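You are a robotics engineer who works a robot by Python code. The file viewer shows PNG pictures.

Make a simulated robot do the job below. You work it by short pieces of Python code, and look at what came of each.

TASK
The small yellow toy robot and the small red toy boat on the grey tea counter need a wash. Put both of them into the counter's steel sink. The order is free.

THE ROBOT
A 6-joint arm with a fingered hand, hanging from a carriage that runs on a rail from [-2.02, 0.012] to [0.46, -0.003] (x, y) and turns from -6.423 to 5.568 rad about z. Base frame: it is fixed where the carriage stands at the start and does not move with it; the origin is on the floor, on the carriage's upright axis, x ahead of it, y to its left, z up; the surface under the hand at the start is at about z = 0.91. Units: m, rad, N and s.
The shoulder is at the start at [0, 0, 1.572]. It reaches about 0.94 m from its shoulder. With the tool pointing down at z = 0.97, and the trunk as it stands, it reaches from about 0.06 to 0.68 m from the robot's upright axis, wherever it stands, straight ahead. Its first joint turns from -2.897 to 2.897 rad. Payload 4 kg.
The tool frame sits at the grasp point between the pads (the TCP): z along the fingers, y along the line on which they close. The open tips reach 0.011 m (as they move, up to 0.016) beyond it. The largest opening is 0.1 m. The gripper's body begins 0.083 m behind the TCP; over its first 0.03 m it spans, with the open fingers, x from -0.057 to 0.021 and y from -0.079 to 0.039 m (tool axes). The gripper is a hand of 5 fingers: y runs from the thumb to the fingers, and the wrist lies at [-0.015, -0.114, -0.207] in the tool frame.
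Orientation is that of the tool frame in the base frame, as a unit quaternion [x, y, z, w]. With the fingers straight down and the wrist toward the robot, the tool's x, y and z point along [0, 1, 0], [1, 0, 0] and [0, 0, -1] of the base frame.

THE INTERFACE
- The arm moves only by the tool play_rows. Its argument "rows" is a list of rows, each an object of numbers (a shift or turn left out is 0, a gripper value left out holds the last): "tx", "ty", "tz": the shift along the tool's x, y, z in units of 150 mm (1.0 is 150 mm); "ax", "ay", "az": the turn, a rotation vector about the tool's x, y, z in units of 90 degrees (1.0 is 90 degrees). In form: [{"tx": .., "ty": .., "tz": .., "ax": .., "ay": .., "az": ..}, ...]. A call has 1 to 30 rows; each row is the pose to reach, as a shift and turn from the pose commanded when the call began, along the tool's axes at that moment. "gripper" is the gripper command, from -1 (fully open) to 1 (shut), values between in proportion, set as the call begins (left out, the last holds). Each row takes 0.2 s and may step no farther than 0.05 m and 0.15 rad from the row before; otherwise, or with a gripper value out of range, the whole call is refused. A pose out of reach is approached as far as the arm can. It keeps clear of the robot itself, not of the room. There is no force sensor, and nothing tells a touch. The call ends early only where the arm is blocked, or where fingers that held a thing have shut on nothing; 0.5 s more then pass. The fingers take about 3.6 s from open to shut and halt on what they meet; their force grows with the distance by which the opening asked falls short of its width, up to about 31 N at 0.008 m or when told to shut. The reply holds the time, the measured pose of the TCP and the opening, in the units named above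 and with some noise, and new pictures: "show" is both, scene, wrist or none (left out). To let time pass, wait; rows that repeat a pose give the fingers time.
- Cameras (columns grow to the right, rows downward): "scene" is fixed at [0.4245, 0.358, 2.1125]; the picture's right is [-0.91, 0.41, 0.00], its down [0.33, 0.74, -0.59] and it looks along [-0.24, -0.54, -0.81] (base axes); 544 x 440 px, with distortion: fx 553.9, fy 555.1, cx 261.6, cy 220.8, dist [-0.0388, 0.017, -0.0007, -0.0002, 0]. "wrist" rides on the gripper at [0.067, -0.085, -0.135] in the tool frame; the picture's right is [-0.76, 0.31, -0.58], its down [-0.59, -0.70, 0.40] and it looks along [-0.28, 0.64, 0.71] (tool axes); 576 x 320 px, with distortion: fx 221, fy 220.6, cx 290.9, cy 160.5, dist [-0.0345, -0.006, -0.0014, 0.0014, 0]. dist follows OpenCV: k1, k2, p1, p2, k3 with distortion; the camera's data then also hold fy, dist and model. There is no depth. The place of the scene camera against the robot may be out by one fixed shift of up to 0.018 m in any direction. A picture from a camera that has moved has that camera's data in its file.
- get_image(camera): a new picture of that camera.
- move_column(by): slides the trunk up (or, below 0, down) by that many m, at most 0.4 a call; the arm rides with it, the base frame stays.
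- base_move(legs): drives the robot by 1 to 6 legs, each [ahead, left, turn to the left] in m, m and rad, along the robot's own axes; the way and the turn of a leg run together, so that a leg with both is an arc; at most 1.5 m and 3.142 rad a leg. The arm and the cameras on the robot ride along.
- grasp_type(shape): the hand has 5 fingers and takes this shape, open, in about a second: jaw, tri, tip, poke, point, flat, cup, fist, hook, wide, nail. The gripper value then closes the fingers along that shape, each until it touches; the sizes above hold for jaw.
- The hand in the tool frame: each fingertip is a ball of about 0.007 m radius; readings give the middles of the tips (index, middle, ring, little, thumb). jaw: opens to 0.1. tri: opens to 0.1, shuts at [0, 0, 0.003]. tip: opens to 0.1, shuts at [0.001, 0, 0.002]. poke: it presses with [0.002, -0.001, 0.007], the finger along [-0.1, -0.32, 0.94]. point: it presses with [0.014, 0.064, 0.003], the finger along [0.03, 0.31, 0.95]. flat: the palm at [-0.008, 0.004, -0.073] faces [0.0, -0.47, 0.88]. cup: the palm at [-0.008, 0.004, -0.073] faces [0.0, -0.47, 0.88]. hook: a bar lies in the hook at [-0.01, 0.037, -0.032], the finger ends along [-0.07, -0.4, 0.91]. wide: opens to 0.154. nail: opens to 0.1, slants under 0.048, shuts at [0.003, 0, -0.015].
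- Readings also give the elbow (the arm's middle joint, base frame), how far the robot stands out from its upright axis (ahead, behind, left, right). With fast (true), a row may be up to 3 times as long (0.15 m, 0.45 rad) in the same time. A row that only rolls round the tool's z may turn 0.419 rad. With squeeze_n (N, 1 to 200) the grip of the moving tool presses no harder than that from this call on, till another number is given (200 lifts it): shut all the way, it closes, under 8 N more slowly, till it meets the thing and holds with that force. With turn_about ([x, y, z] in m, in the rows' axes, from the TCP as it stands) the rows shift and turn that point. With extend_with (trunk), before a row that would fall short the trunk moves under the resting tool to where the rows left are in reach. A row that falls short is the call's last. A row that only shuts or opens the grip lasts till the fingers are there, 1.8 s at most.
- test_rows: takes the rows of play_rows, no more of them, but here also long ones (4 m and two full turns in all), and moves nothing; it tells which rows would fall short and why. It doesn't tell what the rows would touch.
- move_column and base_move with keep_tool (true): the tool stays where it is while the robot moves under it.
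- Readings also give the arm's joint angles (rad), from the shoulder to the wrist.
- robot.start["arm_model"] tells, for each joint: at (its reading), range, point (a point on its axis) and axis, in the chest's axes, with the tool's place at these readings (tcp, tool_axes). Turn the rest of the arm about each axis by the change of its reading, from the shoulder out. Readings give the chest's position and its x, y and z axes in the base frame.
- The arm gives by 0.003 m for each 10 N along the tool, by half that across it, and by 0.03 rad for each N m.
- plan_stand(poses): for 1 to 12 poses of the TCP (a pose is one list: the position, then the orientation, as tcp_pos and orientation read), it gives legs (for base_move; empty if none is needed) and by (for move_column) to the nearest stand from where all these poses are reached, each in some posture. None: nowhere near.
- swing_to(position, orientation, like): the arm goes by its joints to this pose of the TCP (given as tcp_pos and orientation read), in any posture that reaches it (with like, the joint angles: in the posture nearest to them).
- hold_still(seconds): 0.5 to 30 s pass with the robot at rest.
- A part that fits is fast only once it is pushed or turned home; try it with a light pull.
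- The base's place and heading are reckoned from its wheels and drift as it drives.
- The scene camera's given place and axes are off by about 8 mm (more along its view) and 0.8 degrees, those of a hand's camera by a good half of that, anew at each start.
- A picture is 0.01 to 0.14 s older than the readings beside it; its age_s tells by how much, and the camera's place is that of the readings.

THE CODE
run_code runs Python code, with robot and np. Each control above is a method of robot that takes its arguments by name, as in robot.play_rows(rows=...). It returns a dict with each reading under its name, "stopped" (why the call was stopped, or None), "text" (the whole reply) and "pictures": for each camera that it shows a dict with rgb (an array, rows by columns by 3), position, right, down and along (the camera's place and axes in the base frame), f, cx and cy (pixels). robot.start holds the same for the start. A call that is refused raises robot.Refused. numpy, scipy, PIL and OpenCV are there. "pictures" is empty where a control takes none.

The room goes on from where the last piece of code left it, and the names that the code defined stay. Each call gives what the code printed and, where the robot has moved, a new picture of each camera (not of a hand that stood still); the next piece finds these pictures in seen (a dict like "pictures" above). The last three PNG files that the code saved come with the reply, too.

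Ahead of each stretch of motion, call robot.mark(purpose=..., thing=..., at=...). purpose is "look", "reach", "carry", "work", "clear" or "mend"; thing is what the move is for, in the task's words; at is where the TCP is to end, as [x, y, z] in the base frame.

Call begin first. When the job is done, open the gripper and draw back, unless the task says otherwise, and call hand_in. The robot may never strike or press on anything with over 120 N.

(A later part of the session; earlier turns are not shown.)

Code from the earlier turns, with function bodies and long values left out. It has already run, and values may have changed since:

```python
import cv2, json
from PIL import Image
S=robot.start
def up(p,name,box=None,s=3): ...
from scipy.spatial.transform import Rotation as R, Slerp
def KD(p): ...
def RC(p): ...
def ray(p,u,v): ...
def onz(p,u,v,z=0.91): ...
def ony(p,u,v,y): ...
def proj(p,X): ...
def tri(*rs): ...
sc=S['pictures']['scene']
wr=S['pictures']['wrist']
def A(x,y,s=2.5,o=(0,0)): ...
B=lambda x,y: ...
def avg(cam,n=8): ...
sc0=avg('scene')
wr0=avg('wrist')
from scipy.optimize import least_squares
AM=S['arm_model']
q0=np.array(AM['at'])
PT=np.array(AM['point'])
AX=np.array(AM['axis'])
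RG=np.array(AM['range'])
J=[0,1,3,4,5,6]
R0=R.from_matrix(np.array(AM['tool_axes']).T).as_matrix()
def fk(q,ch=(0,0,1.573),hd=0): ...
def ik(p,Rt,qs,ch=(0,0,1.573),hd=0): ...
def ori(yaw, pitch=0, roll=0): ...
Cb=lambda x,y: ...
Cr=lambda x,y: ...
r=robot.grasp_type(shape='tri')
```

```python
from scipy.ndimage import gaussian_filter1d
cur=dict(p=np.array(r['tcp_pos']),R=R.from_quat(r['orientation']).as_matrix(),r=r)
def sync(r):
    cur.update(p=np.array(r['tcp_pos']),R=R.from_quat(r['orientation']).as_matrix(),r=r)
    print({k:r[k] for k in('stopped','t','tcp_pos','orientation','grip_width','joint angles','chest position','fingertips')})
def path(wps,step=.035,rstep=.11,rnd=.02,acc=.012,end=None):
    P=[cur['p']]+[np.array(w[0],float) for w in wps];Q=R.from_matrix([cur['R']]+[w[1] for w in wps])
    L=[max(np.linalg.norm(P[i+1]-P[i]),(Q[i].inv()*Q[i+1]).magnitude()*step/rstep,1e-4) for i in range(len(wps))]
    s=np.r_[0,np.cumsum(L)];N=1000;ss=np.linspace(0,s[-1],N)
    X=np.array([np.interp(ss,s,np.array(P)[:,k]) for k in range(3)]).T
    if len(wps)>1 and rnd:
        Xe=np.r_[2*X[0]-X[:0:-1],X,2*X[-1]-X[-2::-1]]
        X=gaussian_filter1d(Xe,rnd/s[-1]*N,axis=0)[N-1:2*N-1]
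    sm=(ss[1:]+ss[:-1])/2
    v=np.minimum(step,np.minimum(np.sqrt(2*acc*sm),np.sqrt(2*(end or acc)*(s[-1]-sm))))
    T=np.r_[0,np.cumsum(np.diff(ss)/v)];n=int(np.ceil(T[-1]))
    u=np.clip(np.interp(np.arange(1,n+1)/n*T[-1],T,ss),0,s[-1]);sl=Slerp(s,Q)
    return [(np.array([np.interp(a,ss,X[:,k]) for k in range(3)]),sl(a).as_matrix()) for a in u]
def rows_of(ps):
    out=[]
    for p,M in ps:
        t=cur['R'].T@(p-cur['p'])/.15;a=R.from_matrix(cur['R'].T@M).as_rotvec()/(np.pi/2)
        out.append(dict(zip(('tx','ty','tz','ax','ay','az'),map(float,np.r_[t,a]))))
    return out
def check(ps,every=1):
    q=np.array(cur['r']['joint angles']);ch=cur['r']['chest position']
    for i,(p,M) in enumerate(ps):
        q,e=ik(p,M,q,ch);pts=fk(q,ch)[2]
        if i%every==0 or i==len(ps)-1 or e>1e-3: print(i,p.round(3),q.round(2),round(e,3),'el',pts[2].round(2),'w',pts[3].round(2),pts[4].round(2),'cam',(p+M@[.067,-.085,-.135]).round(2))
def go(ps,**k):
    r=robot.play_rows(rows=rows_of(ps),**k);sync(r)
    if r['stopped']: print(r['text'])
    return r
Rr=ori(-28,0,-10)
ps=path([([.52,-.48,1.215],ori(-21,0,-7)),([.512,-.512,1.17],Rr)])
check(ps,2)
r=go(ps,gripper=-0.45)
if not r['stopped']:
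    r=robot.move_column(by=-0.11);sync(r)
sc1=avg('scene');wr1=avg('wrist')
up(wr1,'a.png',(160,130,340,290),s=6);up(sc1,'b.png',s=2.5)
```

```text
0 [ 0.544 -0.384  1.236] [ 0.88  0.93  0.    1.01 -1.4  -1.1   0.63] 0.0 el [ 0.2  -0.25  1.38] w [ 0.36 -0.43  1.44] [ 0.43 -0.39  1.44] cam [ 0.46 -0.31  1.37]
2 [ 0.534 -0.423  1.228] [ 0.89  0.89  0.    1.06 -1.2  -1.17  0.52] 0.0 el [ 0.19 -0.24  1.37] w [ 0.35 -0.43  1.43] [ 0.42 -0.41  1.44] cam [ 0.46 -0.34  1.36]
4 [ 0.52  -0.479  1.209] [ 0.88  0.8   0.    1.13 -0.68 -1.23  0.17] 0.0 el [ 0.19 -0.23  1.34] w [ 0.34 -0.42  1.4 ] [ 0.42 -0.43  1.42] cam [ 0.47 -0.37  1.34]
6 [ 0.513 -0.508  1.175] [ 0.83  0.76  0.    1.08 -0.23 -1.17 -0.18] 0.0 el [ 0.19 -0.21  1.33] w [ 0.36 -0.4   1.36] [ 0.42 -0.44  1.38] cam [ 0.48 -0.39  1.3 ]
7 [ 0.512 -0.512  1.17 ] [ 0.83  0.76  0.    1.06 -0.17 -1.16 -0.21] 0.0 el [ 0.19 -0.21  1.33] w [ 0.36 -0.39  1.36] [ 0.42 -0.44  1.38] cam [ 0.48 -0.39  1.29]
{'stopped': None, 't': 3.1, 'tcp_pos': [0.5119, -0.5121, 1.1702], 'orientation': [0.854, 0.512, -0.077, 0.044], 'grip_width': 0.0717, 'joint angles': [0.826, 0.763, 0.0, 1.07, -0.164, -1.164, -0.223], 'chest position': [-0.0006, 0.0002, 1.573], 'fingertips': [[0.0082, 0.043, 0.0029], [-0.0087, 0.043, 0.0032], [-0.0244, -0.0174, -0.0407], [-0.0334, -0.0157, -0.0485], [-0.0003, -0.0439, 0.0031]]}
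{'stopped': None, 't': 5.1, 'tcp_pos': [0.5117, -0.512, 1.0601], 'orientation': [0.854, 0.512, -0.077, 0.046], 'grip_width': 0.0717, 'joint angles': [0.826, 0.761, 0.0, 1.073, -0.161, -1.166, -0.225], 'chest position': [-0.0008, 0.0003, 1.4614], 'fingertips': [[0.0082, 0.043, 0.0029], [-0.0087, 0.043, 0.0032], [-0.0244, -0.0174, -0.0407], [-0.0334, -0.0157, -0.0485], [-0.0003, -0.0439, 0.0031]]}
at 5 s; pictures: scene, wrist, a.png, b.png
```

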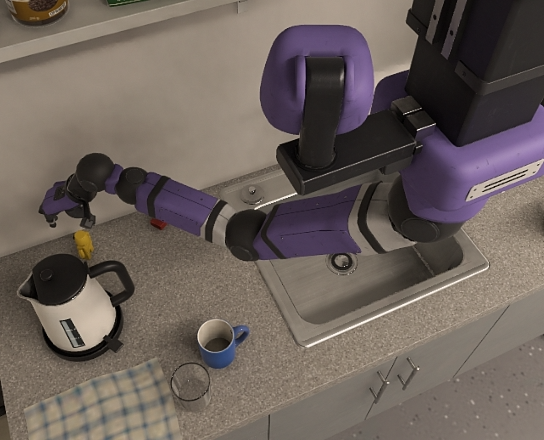

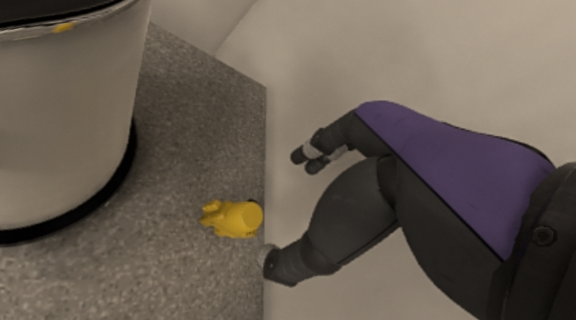

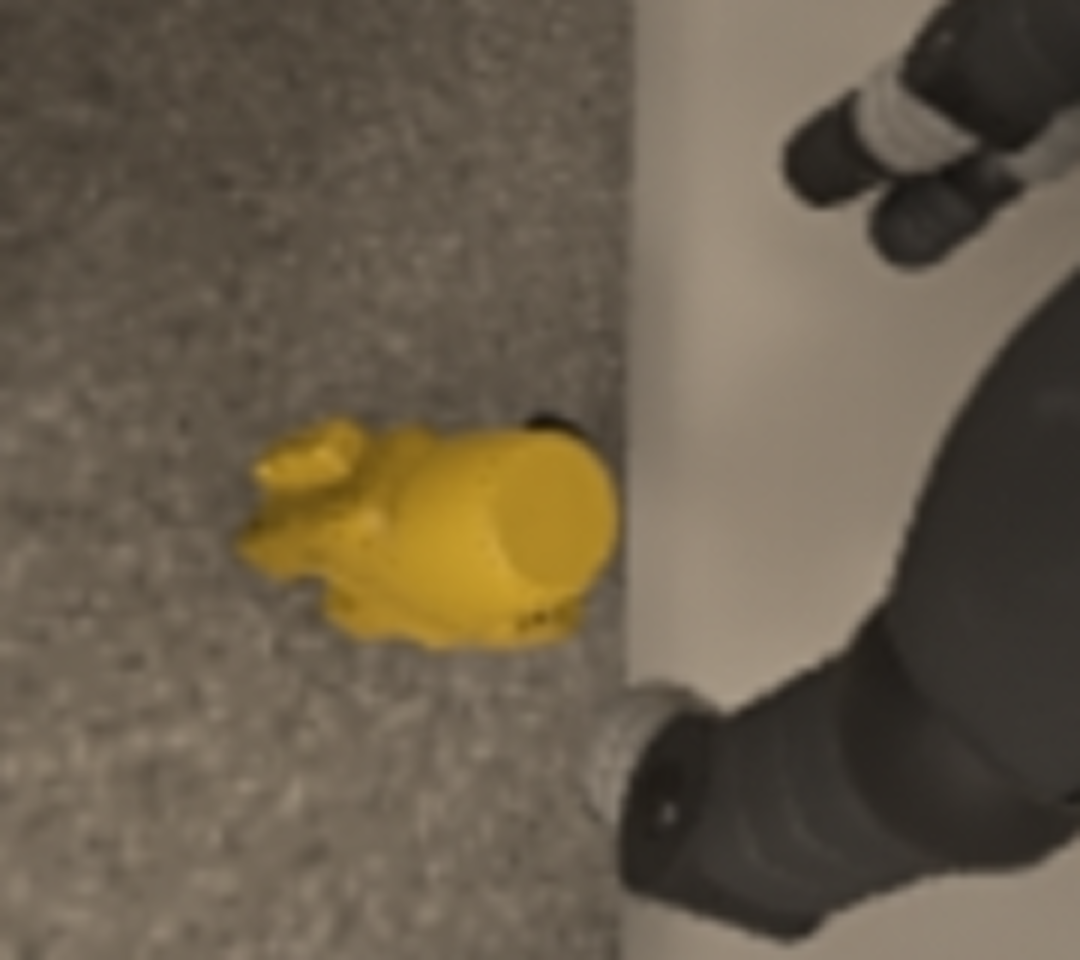

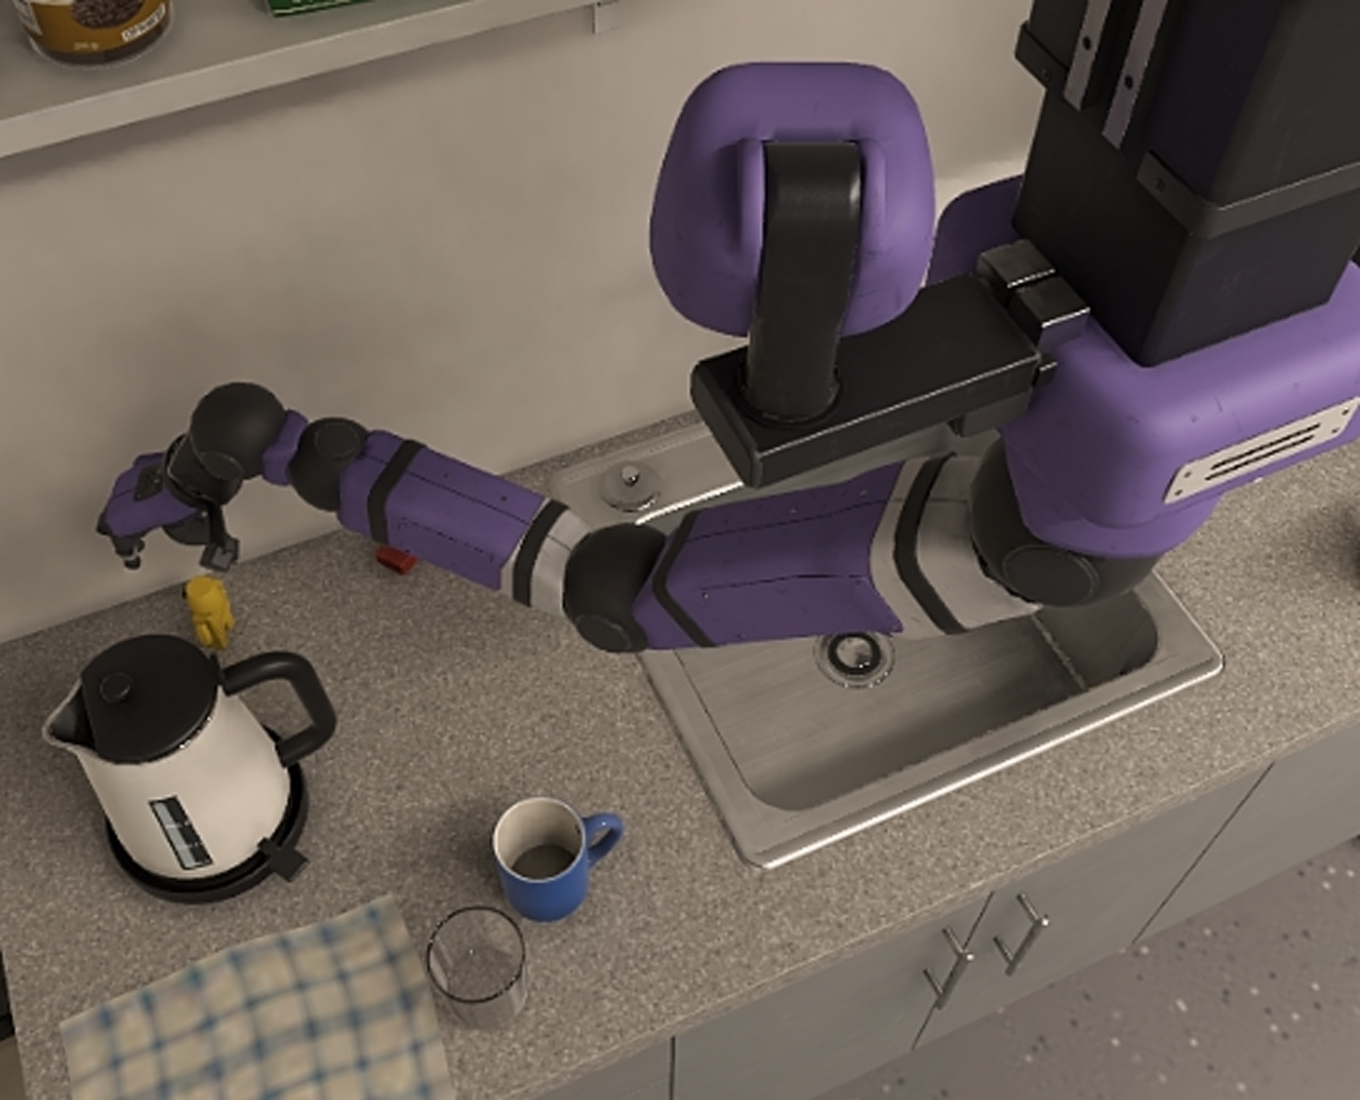

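```python
W1=lambda x,y:A(x,y,6,(160,130))
W0=lambda x,y:A(x,y,12,(220,260))
print('head',tri(ray(sc,*Cr(355,285)),ray(wr0,*W0(570,495)),ray(wr1,*W1(554,513))))
print('head w',tri(ray(wr0,*W0(570,495)),ray(wr1,*W1(554,513))))
for z in(.97,.98,.99,1.0): print(z,onz(wr1,*W1(554,513),z),onz(wr1,*W1(550,440),z),onz(wr1,*W1(550,588),z),'ant',onz(wr1,*W1(565,625),z),'visor',onz(wr1,*W1(550,418),z-.012))
print('foot',tri(ray(sc,*Cr(560,825)),ray(wr0,*W0(232,405)),ray(wr1,*W1(240,545))),onz(wr1,*W1(240,545)))
print('wall',onz(wr1,*W1(633,20)),onz(wr1,*W1(627,640)),onz(wr1,*W1(620,940)))
print('corner',tri(ray(wr1,266.5,88),(np.array([.777,-.605,0]),np.array([0,0,1.]))),onz(wr1,266.5,88))
tips=cur['p']+np.array(r['fingertips'])@cur['R'].T
print(proj(wr1,tips),W1(822,165),W1(912,228))
print(proj(sc1,tips),A(133,560))
print('plug',onz(sc,*A(630,487)))
up(wr1,'a.png',(192,190,272,246),s=14)
```

```text
head (array([ 0.5139, -0.5179,  1.005 ]), [np.float64(0.0012618524030915332), np.float64(0.0013597431527484823), np.float64(0.002252652793409183)])
head w (array([ 0.5139, -0.5197,  1.0014]), [np.float64(0.0017387538971722638), np.float64(0.0017387538971724212)])
0.97 [ 0.5178 -0.5421  0.97  ] [ 0.5316 -0.5406  0.97  ] [ 0.5039 -0.5417  0.97  ] ant [ 0.4974 -0.5453  0.97  ] visor [ 0.539  -0.5488  0.958 ]
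0.98 [ 0.516 -0.535  0.98 ] [ 0.5292 -0.5337  0.98  ] [ 0.5028 -0.5347  0.98  ] ant [ 0.4966 -0.5381  0.98  ] visor [ 0.5364 -0.5418  0.968 ]
0.99 [ 0.5142 -0.528   0.99  ] [ 0.5267 -0.5267  0.99  ] [ 0.5017 -0.5277  0.99  ] ant [ 0.4958 -0.5309  0.99  ] visor [ 0.5338 -0.5349  0.978 ]
1.0 [ 0.5125 -0.521   1.    ] [ 0.5243 -0.5198  1.    ] [ 0.5006 -0.5207  1.    ] ant [ 0.495  -0.5238  1.    ] visor [ 0.5311 -0.5279  0.988 ]
foot (array([ 0.5171, -0.5046,  0.9153]), [np.float64(0.0012048723958430418), np.float64(0.0012147744064769977), np.float64(0.0022029465538788155)]) [ 0.5156 -0.5073  0.91  ]
wall [ 0.6733 -0.6065  0.91  ] [ 0.4991 -0.6071  0.91  ] [ 0.4328 -0.6057  0.91  ]
corner (array([ 0.7757, -0.6068,  0.9095]), [np.float64(0.002236278182926976), np.float64(0.0022362781829270155)]) [ 0.7738 -0.6082  0.91  ]
[[294.2129 161.5559]
 [307.9076 172.5002]
 [345.9211 232.8709]
 [365.8312 235.3429]
 [264.5828 262.0562]] (296.58333333333337, 157.08333333333334) (311.58333333333337, 167.58333333333334)
[[ 57.288  225.6187]
 [ 58.9236 219.2099]
 [ 79.5307 206.153 ]
 [ 78.5736 201.0673]
 [ 94.1676 224.4121]] (52.9, 223.7)
plug [ 0.0536 -0.5304  0.91  ]
at 5 s; pictures: a.png
```

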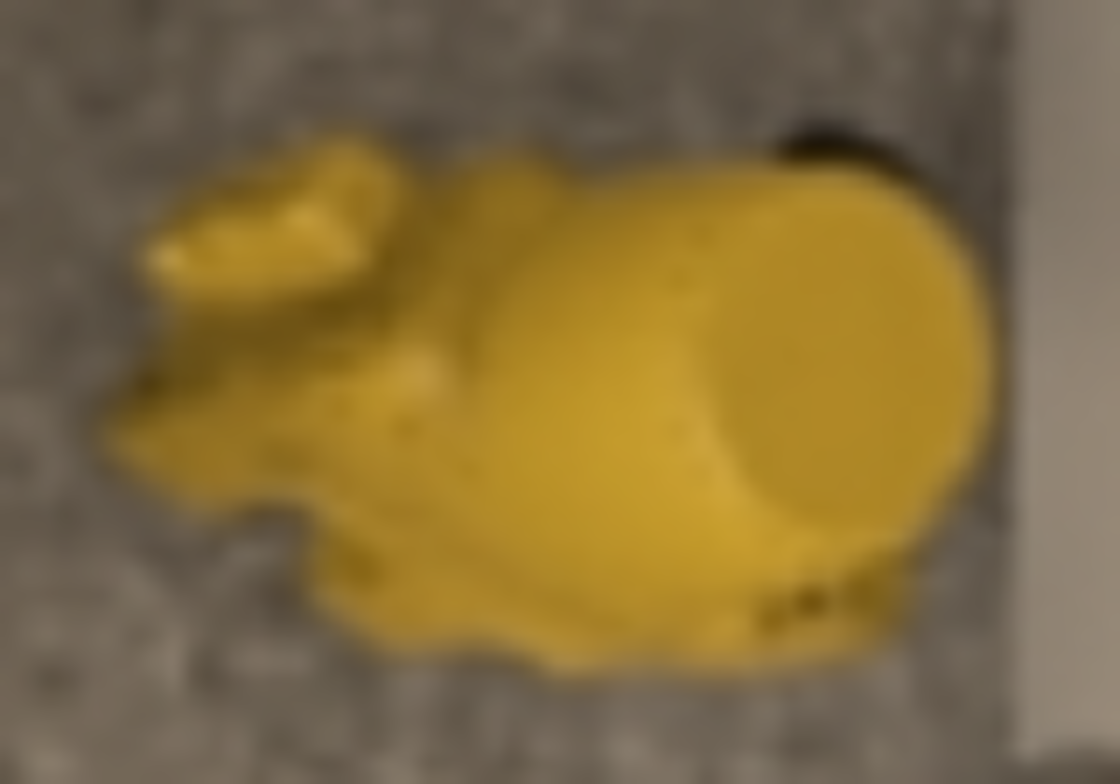

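```python
def draw(p,X,name,box,s,extra=None):
    a=cv2.resize(p['rgb'][box[1]:box[3],box[0]:box[2]],None,fx=s,fy=s,interpolation=cv2.INTER_CUBIC).copy()
    a=(255*(a/255.)**.7).astype(np.uint8)
    for u,v in proj(p,X): cv2.circle(a,(int((u-box[0]+.5)*s),int((v-box[1]+.5)*s)),3,(0,255,0),-1)
    Image.fromarray(a).save(name)
Rs0=R.from_quat(S['orientation']).as_matrix();Rs1=cur['R'].copy()
tips0=np.array(S['tcp_pos'])+np.array(S['fingertips'])@Rs0.T;tips1=tips.copy()
draw(sc0,np.r_[tips0,[wr0['position']]],'a.png',(0,165,100,250),11)
draw(sc1,np.r_[tips1,[wr1['position']]],'b.png',(30,180,110,265),11)
draw(wr1,tips1,'c.png',(240,130,360,295),7)
```

```text
at 5 s; pictures: a.png, b.png, c.png
```

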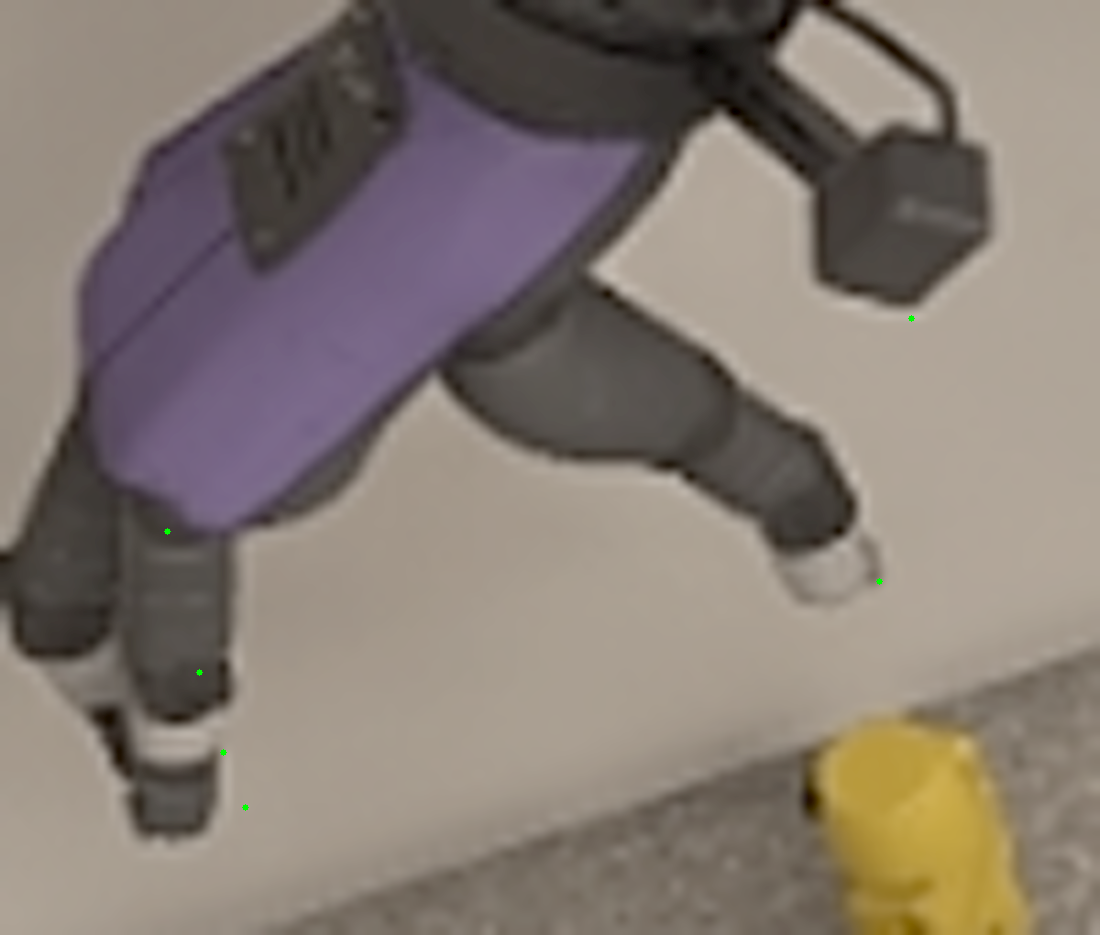

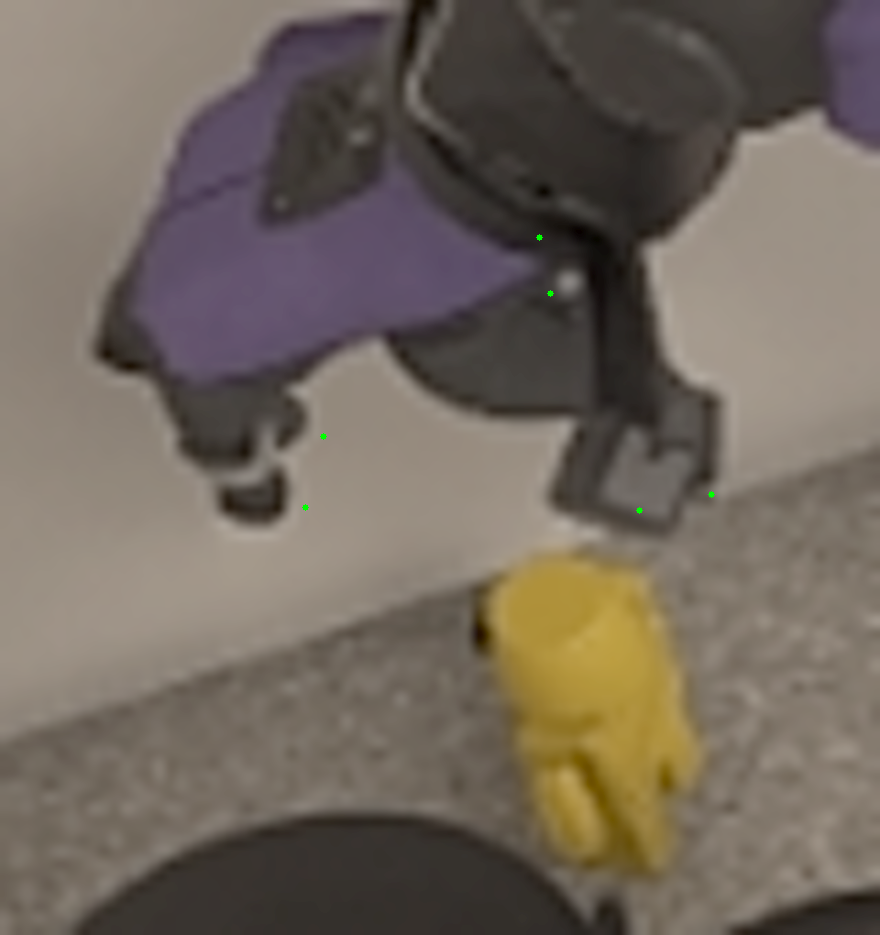

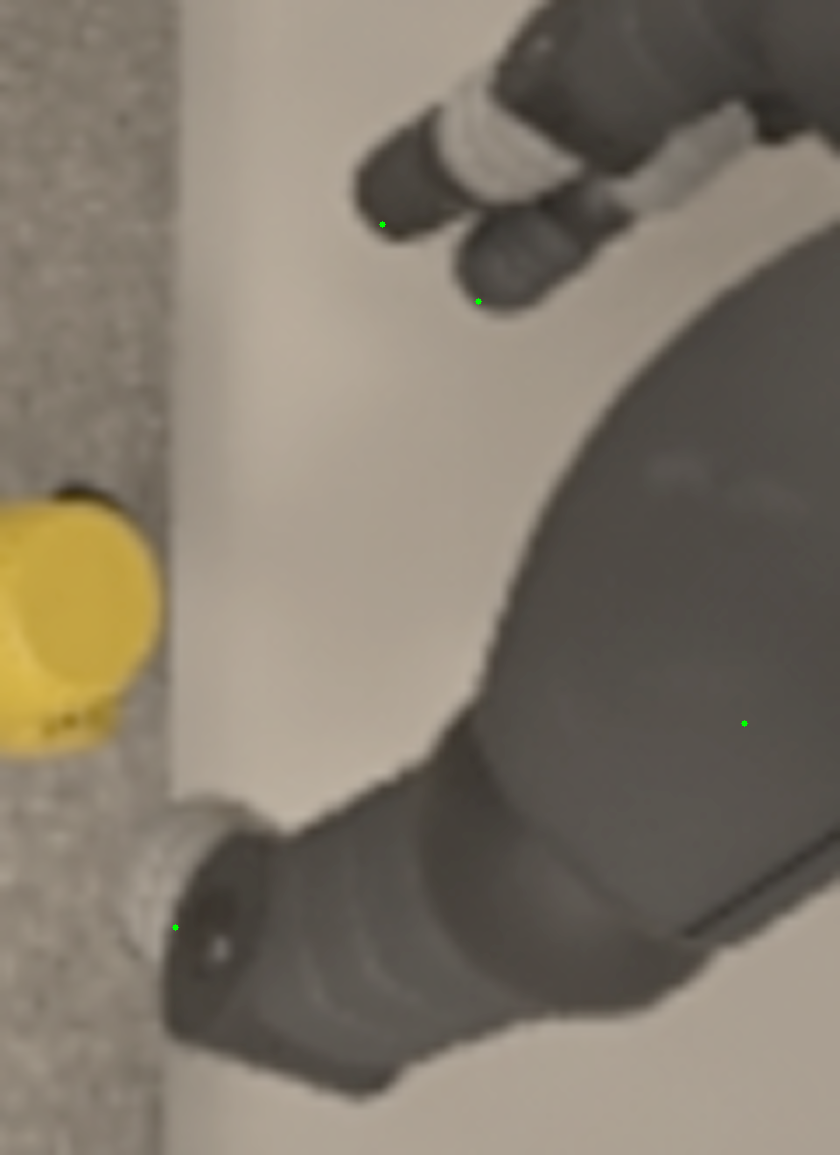

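```python
def corr(p,x):
    q=dict(p);M=RC(p);U,_,Vt=np.linalg.svd(M);M=U@Vt
    q['position']=np.array(p['position'])+M@x[:3];M=M@R.from_rotvec(x[3:6]).as_matrix()
    q['right'],q['down'],q['along']=M.T;return q
isw=lambda p:p['f']<300
known=[(sc0,A(172,800,11,(0,165)),tips0[0],1),(sc1,A(252,490,11,(30,180)),tips1[0],1),(wr1,A(400,192,7,(240,130)),tips1[0],1),(wr1,A(503,266,7,(240,130)),tips1[1],1)]
feats={'head':[(sc0,Cr(355,285)),(wr0,W0(570,495)),(wr1,A(845,350,14,(192,190)))],
'foot':[(sc0,Cr(560,825)),(wr0,W0(232,405)),(wr1,W1(240,545))],
'knob':[(sc0,A(116,686)),(wr0,A(560,437))],'switch':[(sc0,A(288,862)),(wr0,A(252,543))],
'c1':[(sc0,A(62,1025)),(wr0,A(415,305))],'c2':[(sc0,A(392,893)),(wr0,A(80,620))]}
flat=['c1','c2','foot']
wall=[(sc0,B(0,520)),(sc0,B(600,322)),(sc0,B(1190,120)),(wr0,A(695,795)),(wr1,W1(633,20)),(wr1,W1(627,640)),(wr1,W1(620,940)),(wr1,(266.5,88))]
def ba():
    names=list(feats);X0=[tri(*[ray(p,*uv) for p,uv in feats[n]])[0] for n in names]
    def f(x):
        C=lambda p:corr(p,x[6:12] if isw(p) else x[:6])
        e=[x[:3]/.01,x[3:6]/.01,x[6:9]/.003,x[9:12]/.006,[(x[12]-.91)/.004,x[14]/.01]]
        for p,uv,X,s in known:e.append((proj(C(p),X)[0]-uv)/s)
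        for i,n in enumerate(names):
            X=x[15+3*i:18+3*i]
            for p,uv in feats[n]:e.append((proj(C(p),X)[0]-uv)/.7)
            if n in flat:e.append([(X[2]-x[12]-.001)/.002])
        for p,uv in wall:
            X=onz(C(p),*uv,x[12]);e.append([(X[1]-x[13]-x[14]*(X[0]-.4))/.0015])
        return np.concatenate(e)
    s=least_squares(f,np.r_[np.zeros(12),.91,-.605,0,np.ravel(X0)]);x=s.x
    sd=np.sqrt(np.diag(np.linalg.inv(s.jac.T@s.jac)))
    print('cost',s.cost,len(s.fun),'sc',x[:6],'wr',x[6:12],'z,wall',x[12:15],sd[12:15])
    for i,n in enumerate(names):print(n,x[15+3*i:18+3*i],sd[15+3*i:18+3*i])
    return x
xc=ba()
C=lambda p:corr(p,xc[6:12] if isw(p) else xc[:6])
Z=lambda x,y:A(x,y,14,(192,190))
for nm,a,b in[('visor',(210,330),(830,140)),('hand',(430,785),(160,262)),('arm top',(372,625),(305,220)),('pack bottom',(610,655),(315,570)),('shoulder back',(450,570),(425,370)),('shoulder front',(305,555),(500,170)),('ant',(518,238),(880,600))]:
    print(nm,tri(ray(C(sc0),*Cr(*a)),ray(C(wr1),*Z(*b))))
```

```text
cost 7.810720696470316 61 sc [ 0.0075  0.0032  0.0107  0.0001 -0.0008  0.0019] wr [-0.0009  0.0033 -0.002  -0.0046 -0.01    0.0047] z,wall [ 0.9087 -0.6006 -0.0076] [0.0031 0.0028 0.0056]
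head [ 0.5074 -0.5144  1.0033] [0.0017 0.0065 0.0095]
foot [ 0.5105 -0.5025  0.9099] [0.0011 0.0022 0.0036]
knob [ 0.5786 -0.3313  1.1478] [0.0017 0.0012 0.0031]
switch [ 0.5105 -0.2318  0.9476] [0.0016 0.0018 0.004 ]
c1 [ 0.7332 -0.1856  0.9097] [0.0025 0.0023 0.0034]
c2 [ 0.4358 -0.1831  0.9098] [0.0019 0.0019 0.0033]
visor (array([ 0.5222, -0.5134,  1.0035]), [np.float64(0.0009091703075519608), np.float64(0.0009091703075518674)])
hand (array([ 0.5202, -0.4926,  0.9403]), [np.float64(0.00015681540219745414), np.float64(0.0001568154021973326)])
arm top (array([ 0.517 , -0.4855,  0.9812]), [np.float64(0.0005685562641977379), np.float64(0.0005685562641977798)])
pack bottom (array([ 0.4991, -0.5193,  0.916 ]), [np.float64(7.829404898541244e-05), np.float64(7.829404898549165e-05)])
shoulder back (array([ 0.5101, -0.5057,  0.9599]), [np.float64(0.0003946757935339948), np.float64(0.0003946757935339222)])
shoulder front (array([ 0.5228, -0.5026,  0.9752]), [np.float64(0.00013481863048903867), np.float64(0.00013481863048922963)])
ant (array([ 0.4933, -0.5496,  0.9574]), [np.float64(0.0016044535398076357), np.float64(0.0016044535398077333)])
at 5 s; pictures: none, as the robot has not moved
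```

```python
robot.mark(purpose='reach',thing='yellow toy robot',at=[.509,-.519,.98])
r=go(path([([.509,-.519,1.0],Rr)],step=.02,acc=.008))
sc2=avg('scene',4);wr2=avg('wrist')
tips2=cur['p']+np.array(r['fingertips'])@cur['R'].T
draw(C(wr2),np.r_[tips2,[[.5074,-.5144,1.0033],[.5085,-.519,.997],[.5097,-.524,.99],[.5105,-.5025,.91]]],'a.png',(200,140,330,270),8)
```

```text
{'stopped': None, 't': 6.5, 'tcp_pos': [0.5103, -0.5175, 1.0002], 'orientation': [0.854, 0.513, -0.073, 0.043], 'grip_width': 0.0717, 'joint angles': [0.836, 0.759, 0.0, 0.894, -0.14, -0.99, -0.26], 'chest position': [-0.0008, 0.0003, 1.4613], 'fingertips': [[0.0082, 0.043, 0.0029], [-0.0087, 0.043, 0.0032], [-0.0244, -0.0174, -0.0407], [-0.0334, -0.0157, -0.0485], [-0.0003, -0.0439, 0.0031]]}
at 7 s; pictures: scene, wrist, a.png
```

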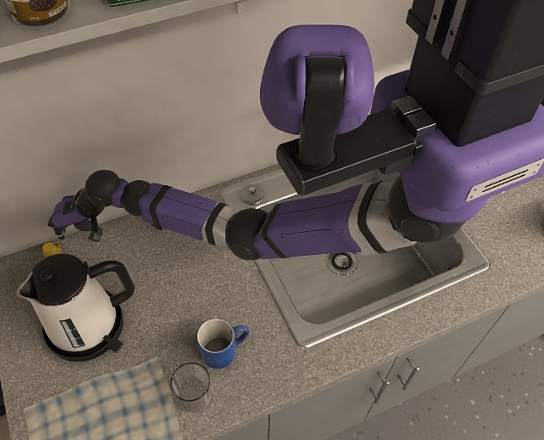

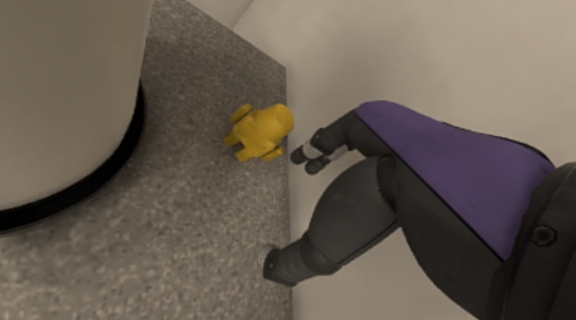

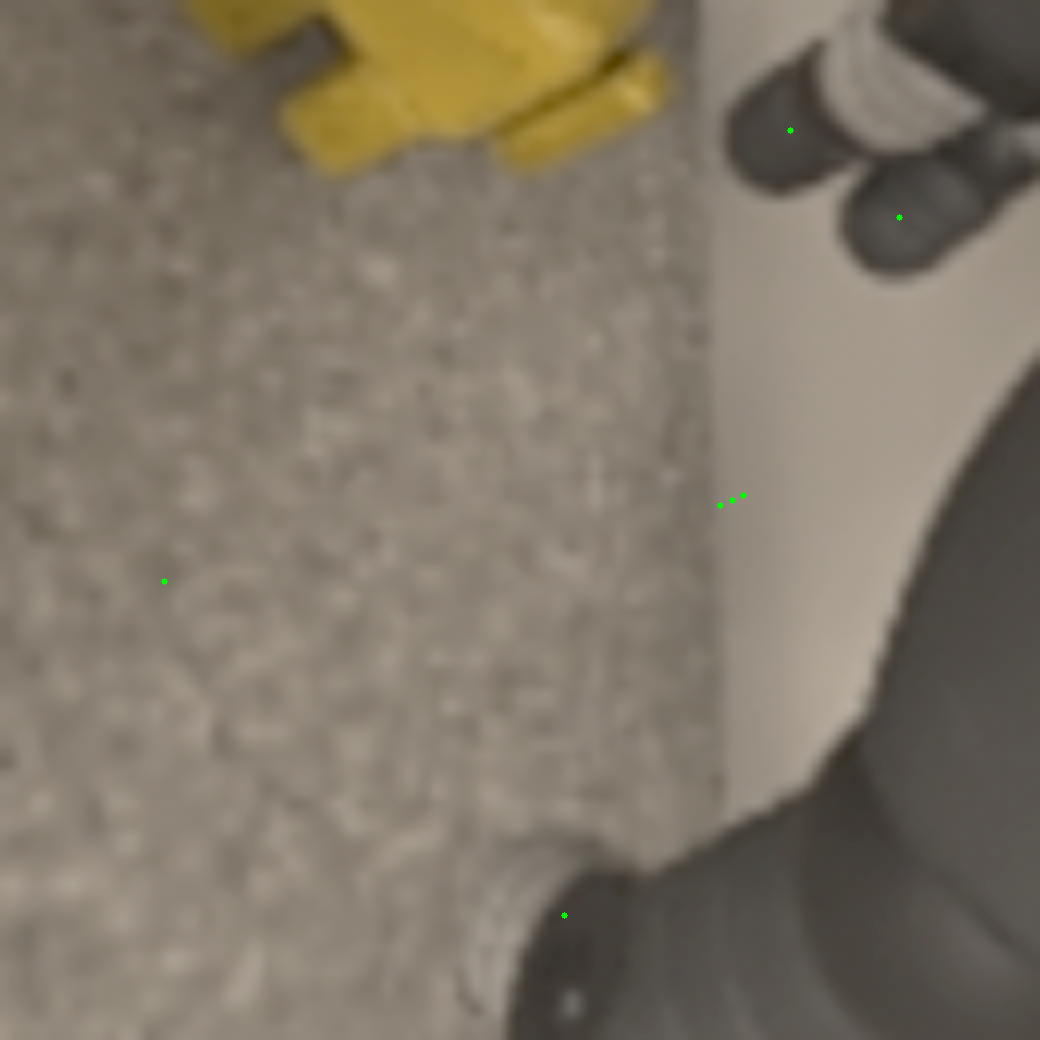

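```python
sc3=avg('scene',6);wr3=avg('wrist',6)
up(wr3,'a.png',(205,80,325,185),s=9);up(sc3,'b.png',(20,195,120,285),s=10)
def ymask(p):
    a=p['rgb'].astype(int);return (a[...,0]-a[...,2]>70)&(a[...,1]-a[...,2]>45)
for p in(wr2,seen['wrist'],wr3): print(np.argwhere(ymask(p)).mean(0))
print(r['text'])
```

```text
[130.852  260.9898]
[130.8439 261.1189]
[130.9011 260.9702]
t: 6.5
tcp_pos: [0.5103, -0.5175, 1.0002]
orientation: [0.854, 0.513, -0.073, 0.043]
grip_width: 0.0717
shape: tri
fingertips: [[0.0082, 0.043, 0.0029], [-0.0087, 0.043, 0.0032], [-0.0244, -0.0174, -0.0407], [-0.0334, -0.0157, -0.0485], [-0.0003, -0.0439, 0.0031]]
joint angles: [0.836, 0.759, 0.0, 0.894, -0.14, -0.99, -0.26]
elbow: [0.1887, -0.2086, 1.2157]
joints allow a turn about the tool's z of: [0.873, -0.349]
trunk travel left (down, up): [-0.414, 0.186]
robot x, y, heading: [-0.0042, 0.0022, -0.002]
stands out: [0.572, 0.1, 0.1, 0.57]
chest position: [-0.0008, 0.0003, 1.4613]
chest axes: [[1.0, 0.0, 0.0], [0.0, 1.0, 0.0001], [0.0, -0.0001, 1.0]]
at 7 s; pictures: a.png, b.png
```

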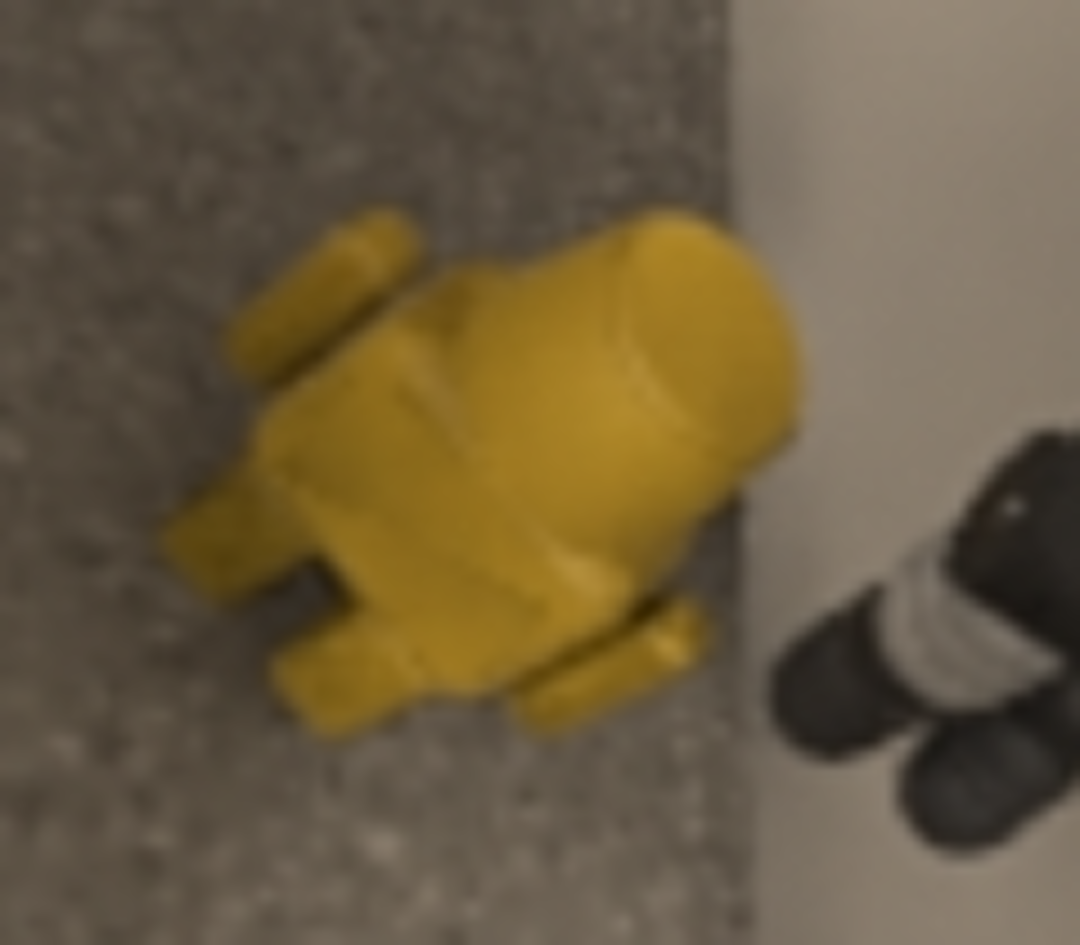

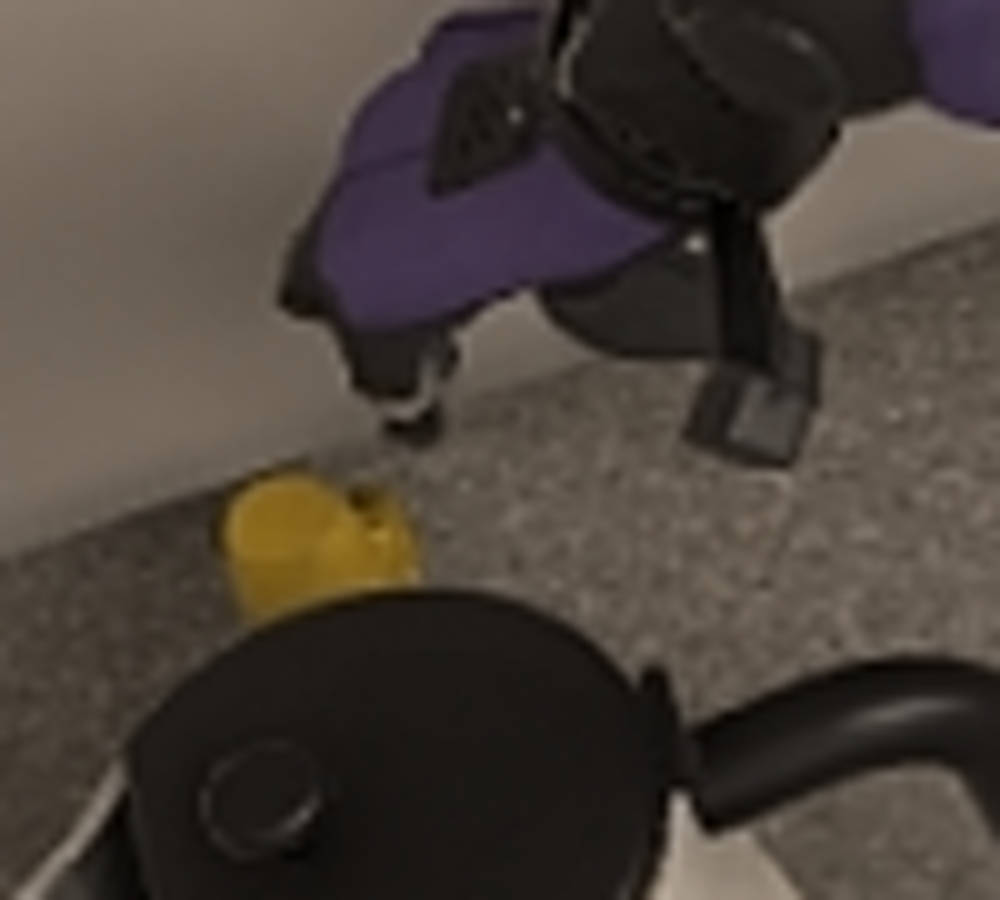

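```python
W3=lambda x,y:A(x,y,9,(205,80));S3=lambda x,y:A(x,y,10,(20,195))
w=C(wr3);s_=C(sc3)
print('legs',[onz(w,*W3(*q),.909) for q in[(160,540),(222,607),(270,678),(330,742)]])
print('head',tri(ray(w,*W3(718,332)),ray(s_,*S3(280,515))))
for z in(.98,.99,1.0): print(z,onz(w,*W3(718,332),z),onz(s_,*S3(280,515),z),onz(w,*W3(660,215),z),onz(w,*W3(775,452),z))
for z in(.935,.96,.97): print(z,'arms',[onz(w,*W3(*q),z) for q in ([(245,360),(540,715)] if z<.95 else [(390,230),(685,630),(400,335),(600,590)])])
print('wall',onz(w,*W3(728,20),.909),onz(w,*W3(752,920),.909))
# kettle lid rim and base rim
def circ(P):
    P=np.array(P)[:,:2];s=least_squares(lambda x:np.linalg.norm(P-x[:2],axis=1)-x[2],np.r_[P.mean(0),.05]);return s.x,np.abs(s.fun).max()
for z in(1.11,1.12,1.13):
    print(z,circ([onz(C(sc),*A(*q),z) for q in[(160,635),(217,685),(190,740),(140,762),(100,755),(100,655)]]),circ([onz(C(wr),*A(*q),z) for q in[(490,360),(385,440),(385,510),(520,608),(600,578),(642,490),(430,380)]]))
print('base',circ([onz(C(sc),*A(*q),.92) for q in[(108,830),(140,880),(205,898),(265,882),(308,800)]]),circ([onz(w,*q,.91) for q in[(145,100),(138,150),(100,195),(50,222),(3,232)]]))
up(wr3,'a.png',s=2.5)
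```

```text
legs [array([ 0.5921, -0.4985,  0.909 ]), array([ 0.5855, -0.5077,  0.909 ]), array([ 0.5776, -0.5152,  0.909 ]), array([ 0.571 , -0.5245,  0.909 ])]
head (array([ 0.5861, -0.5158,  0.9972]), [np.float64(0.001355032320465453), np.float64(0.0013550323204652357)])
0.98 [ 0.6008 -0.5298  0.98  ] [ 0.5886 -0.5311  0.98  ] [ 0.6128 -0.5213  0.98  ] [ 0.5882 -0.5382  0.98  ]
0.99 [ 0.5919 -0.5206  0.99  ] [ 0.5871 -0.5232  0.99  ] [ 0.6031 -0.5127  0.99  ] [ 0.5802 -0.5284  0.99  ]
1.0 [ 0.583  -0.5114  1.    ] [ 0.5856 -0.5153  1.    ] [ 0.5933 -0.504   1.    ] [ 0.5722 -0.5186  1.    ]
0.935 arms [array([ 0.6045, -0.4948,  0.935 ]), array([ 0.5703, -0.5391,  0.935 ])]
0.96 arms [array([ 0.611 , -0.4984,  0.96  ]), array([ 0.574 , -0.5417,  0.96  ]), array([ 0.5979, -0.5003,  0.96  ]), array([ 0.5753, -0.5287,  0.96  ])]
0.97 arms [array([ 0.6025, -0.4922,  0.97  ]), array([ 0.5678, -0.5329,  0.97  ]), array([ 0.5903, -0.4941,  0.97  ]), array([ 0.569 , -0.5207,  0.97  ])]
wall [ 0.7343 -0.6     0.909 ] [ 0.5602 -0.5994  0.909 ]
1.11 (array([ 0.5665, -0.3397,  0.0605]), np.float64(0.0011816948808266309)) (array([ 0.5722, -0.3309,  0.0626]), np.float64(0.0005032327697685746))
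1.12 (array([ 0.565 , -0.3327,  0.0599]), np.float64(0.001169782206241969)) (array([ 0.5678, -0.3301,  0.0603]), np.float64(0.00048408403076703743))
1.13 (array([ 0.5635, -0.3256,  0.0593]), np.float64(0.0011578695318201979)) (array([ 0.5634, -0.3294,  0.0579]), np.float64(0.00046493529185159116))
base (array([ 0.5631, -0.3294,  0.0926]), np.float64(0.004820210011408532)) (array([ 0.5718, -0.3302,  0.0934]), np.float64(0.0008155186019850047))
at 7 s; pictures: a.png
```

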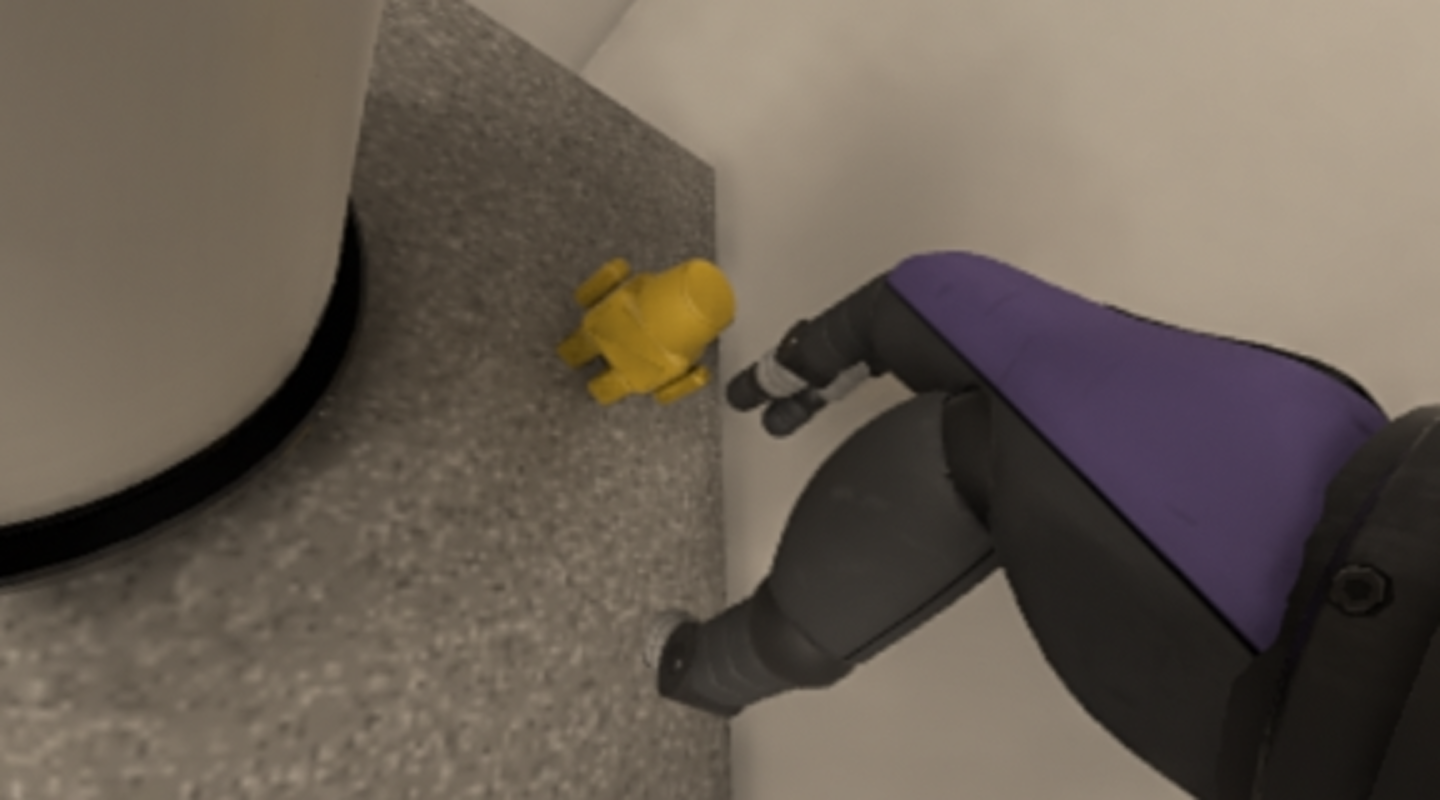

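```python
CAM=np.array([.067,-.085,-.135])-.016*np.array([-.28,.64,.71])
def spheres(q,ch,op=.07):
    P,M,pts=fk(q,ch);o=op/2+.007
    T=[('cam',CAM,.026),('brk',(CAM+[-.015,-.085,-.16])/2,.02),('idx',[.008,o,.003],.008),('mid',[-.009,o,.003],.008),('midk',[-.011,o+.002,-.035],.01),('th',[0,-o,.003],.009),('thk',[0,-o-.008,-.03],.012),
       ('ring',[-.028,.02,-.03],.012),('lit',[-.046,.015,-.035],.012),('palm',[-.04,.02,-.075],.018),('palm2',[-.04,-.03,-.105],.02),('cuff',[-.015,-.075,-.155],.04)]
    out=[(n,P+M@np.array(c),r_) for n,c,r_ in T]+[('w5',pts[3],.042),('w6',pts[4],.04),('el',pts[2],.055)]
    out+=[('fore',pts[2]+(pts[3]-pts[2])*t,.05) for t in(.25,.5,.75)]+[('upper',pts[1]+(pts[2]-pts[1])*t,.065) for t in(.5,.75)]
    return out
def dcyl(c,xy,rad,top):
    a=np.linalg.norm(c[:2]-xy)-rad;b=c[2]-top
    return np.hypot(max(a,0),max(b,0)) if(a>0 or b>0) else max(a,b)
def dseg(c,a,b):
    a=np.array(a);b=np.array(b);t=np.clip((c-a)@(b-a)/((b-a)@(b-a)),0,1);return np.linalg.norm(c-a-t*(b-a))
OBS={'wall':lambda c:c[1]+.6,'kettle':lambda c:dcyl(c,[.566,-.33],np.interp(c[2],[.93,1.12],[.09,.062]),1.14),
 'handle':lambda c:min(dseg(c,[.51,-.33,1.11],[.44,-.327,1.09]),dseg(c,[.44,-.327,1.09],[.44,-.327,.97]))-.016,
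 'mug':lambda c:dcyl(c,[.29,-.13],.065,1.02),'glass':lambda c:dcyl(c,[.39,-.06],.045,1.05)}
def clear(q,ch,op=.07):
    sp=spheres(q,ch,op);return {k:min((round(float(f(c)-r_),3),n) for n,c,r_ in sp) for k,f in OBS.items()}
print('now',clear(np.array(r['joint angles']),r['chest position']))
G=np.array([.5868,-.517,.98])
for bx in(0,.076):
 for yaw in(0,-10,-20):
  for pitch in(0,-10):
   for roll in(0,-6):
    ch=[bx,0,1.4613];q,e=ik(G,ori(yaw,pitch,roll),r['joint angles'],ch);c=clear(q,ch)
    print(bx,yaw,pitch,roll,q.round(2),round(e,3),c['wall'],c['kettle'],c['handle'])
```

```text
now {'wall': (0.029, 'lit'), 'kettle': (0.025, 'cam'), 'handle': (0.027, 'cam'), 'mug': (0.153, 'el'), 'glass': (0.21, 'el')}
0 0 0 0 [ 0.89  1.11  0.    0.17 -0.54 -0.64 -0.39] 0.06 (0.063, 'lit') (0.032, 'cam') (0.03, 'cam')
0 0 0 -6 [ 0.86  1.1   0.    0.18 -0.47 -0.63 -0.48] 0.045 (0.058, 'lit') (0.027, 'cam') (0.025, 'cam')
0 0 -10 0 [ 0.93  1.07  0.    0.17 -0.64 -0.48 -0.37] 0.054 (0.06, 'lit') (0.047, 'cam') (0.03, 'cam')
0 0 -10 -6 [ 0.91  1.06  0.    0.18 -0.58 -0.46 -0.46] 0.04 (0.055, 'lit') (0.042, 'cam') (0.028, 'cam')
0 -10 0 0 [ 0.86  1.09  0.    0.19 -0.44 -0.63 -0.29] 0.045 (0.052, 'lit') (0.016, 'cam') (0.026, 'cam')
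0 -10 0 -6 [ 0.83  1.09  0.    0.2  -0.35 -0.62 -0.38] 0.033 (0.048, 'lit') (0.008, 'cam') (0.019, 'cam')
0 -10 -10 0 [ 0.9   1.06  0.    0.19 -0.53 -0.46 -0.28] 0.035 (0.047, 'lit') (0.029, 'cam') (0.026, 'cam')
0 -10 -10 -6 [ 0.88  1.05  0.    0.2  -0.45 -0.44 -0.37] 0.023 (0.043, 'lit') (0.021, 'cam') (0.023, 'cam')
0 -20 0 0 [ 0.83  1.08  0.    0.2  -0.32 -0.62 -0.2 ] 0.033 (0.043, 'lit') (-0.001, 'cam') (0.022, 'cam')
0 -20 0 -6 [ 0.8   1.08  0.    0.21 -0.21 -0.61 -0.29] 0.023 (0.041, 'lit') (-0.011, 'cam') (0.014, 'cam')
0 -20 -10 0 [ 0.87  1.04  0.    0.2  -0.39 -0.44 -0.19] 0.018 (0.037, 'lit') (0.009, 'cam') (0.023, 'cam')
0 -20 -10 -6 [ 0.83  1.04  0.    0.21 -0.3  -0.43 -0.28] 0.009 (0.034, 'lit') (-0.001, 'cam') (0.019, 'cam')
0.076 0 0 0 [ 1.    1.1   0.    0.14 -0.67 -0.68 -0.4 ] 0.026 (0.042, 'lit') (0.036, 'cam') (0.053, 'cam')
0.076 0 0 -6 [ 0.98  1.09  0.    0.16 -0.6  -0.67 -0.49] 0.01 (0.035, 'lit') (0.032, 'cam') (0.051, 'cam')
0.076 0 -10 0 [ 1.05  1.06  0.    0.15 -0.78 -0.52 -0.39] 0.023 (0.04, 'lit') (0.051, 'cam') (0.054, 'cam')
0.076 0 -10 -6 [ 1.03  1.05  0.    0.16 -0.73 -0.5  -0.48] 0.008 (0.035, 'lit') (0.047, 'cam') (0.055, 'cam')
0.076 -10 0 0 [ 0.97  1.09  0.    0.16 -0.57 -0.67 -0.3 ] 0.01 (0.029, 'lit') (0.024, 'cam') (0.051, 'cam')
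0.076 -10 0 -6 [ 0.95  0.96  0.    0.44 -0.53 -0.77 -0.32] 0.0 (0.027, 'lit') (0.015, 'cam') (0.044, 'cam')
0.076 -10 -10 0 [ 1.03  1.05  0.    0.17 -0.67 -0.49 -0.3 ] 0.002 (0.025, 'lit') (0.037, 'cam') (0.054, 'cam')
0.076 -10 -10 -6 [ 1.01  0.85  0.    0.58 -0.66 -0.64 -0.26] 0.0 (0.028, 'lit') (0.026, 'cam') (0.042, 'cam')
0.076 -20 0 0 [ 0.95  0.95  0.    0.45 -0.5  -0.78 -0.13] 0.0 (0.021, 'palm') (0.01, 'cam') (0.048, 'cam')
0.076 -20 0 -6 [ 0.91  0.84  0.    0.67 -0.39 -0.87 -0.21] 0.0 (0.026, 'lit') (-0.005, 'cam') (0.034, 'cam')
0.076 -20 -10 0 [ 0.99  0.8   0.    0.68 -0.6  -0.68 -0.07] 0.0 (0.025, 'lit') (0.014, 'cam') (0.037, 'cam')
0.076 -20 -10 -6 [ 0.95  0.73  0.    0.82 -0.5  -0.72 -0.16] 0.0 (0.029, 'lit') (0.0, 'cam') (0.026, 'cam')
at 7 s; pictures: none, as the robot has not moved
```

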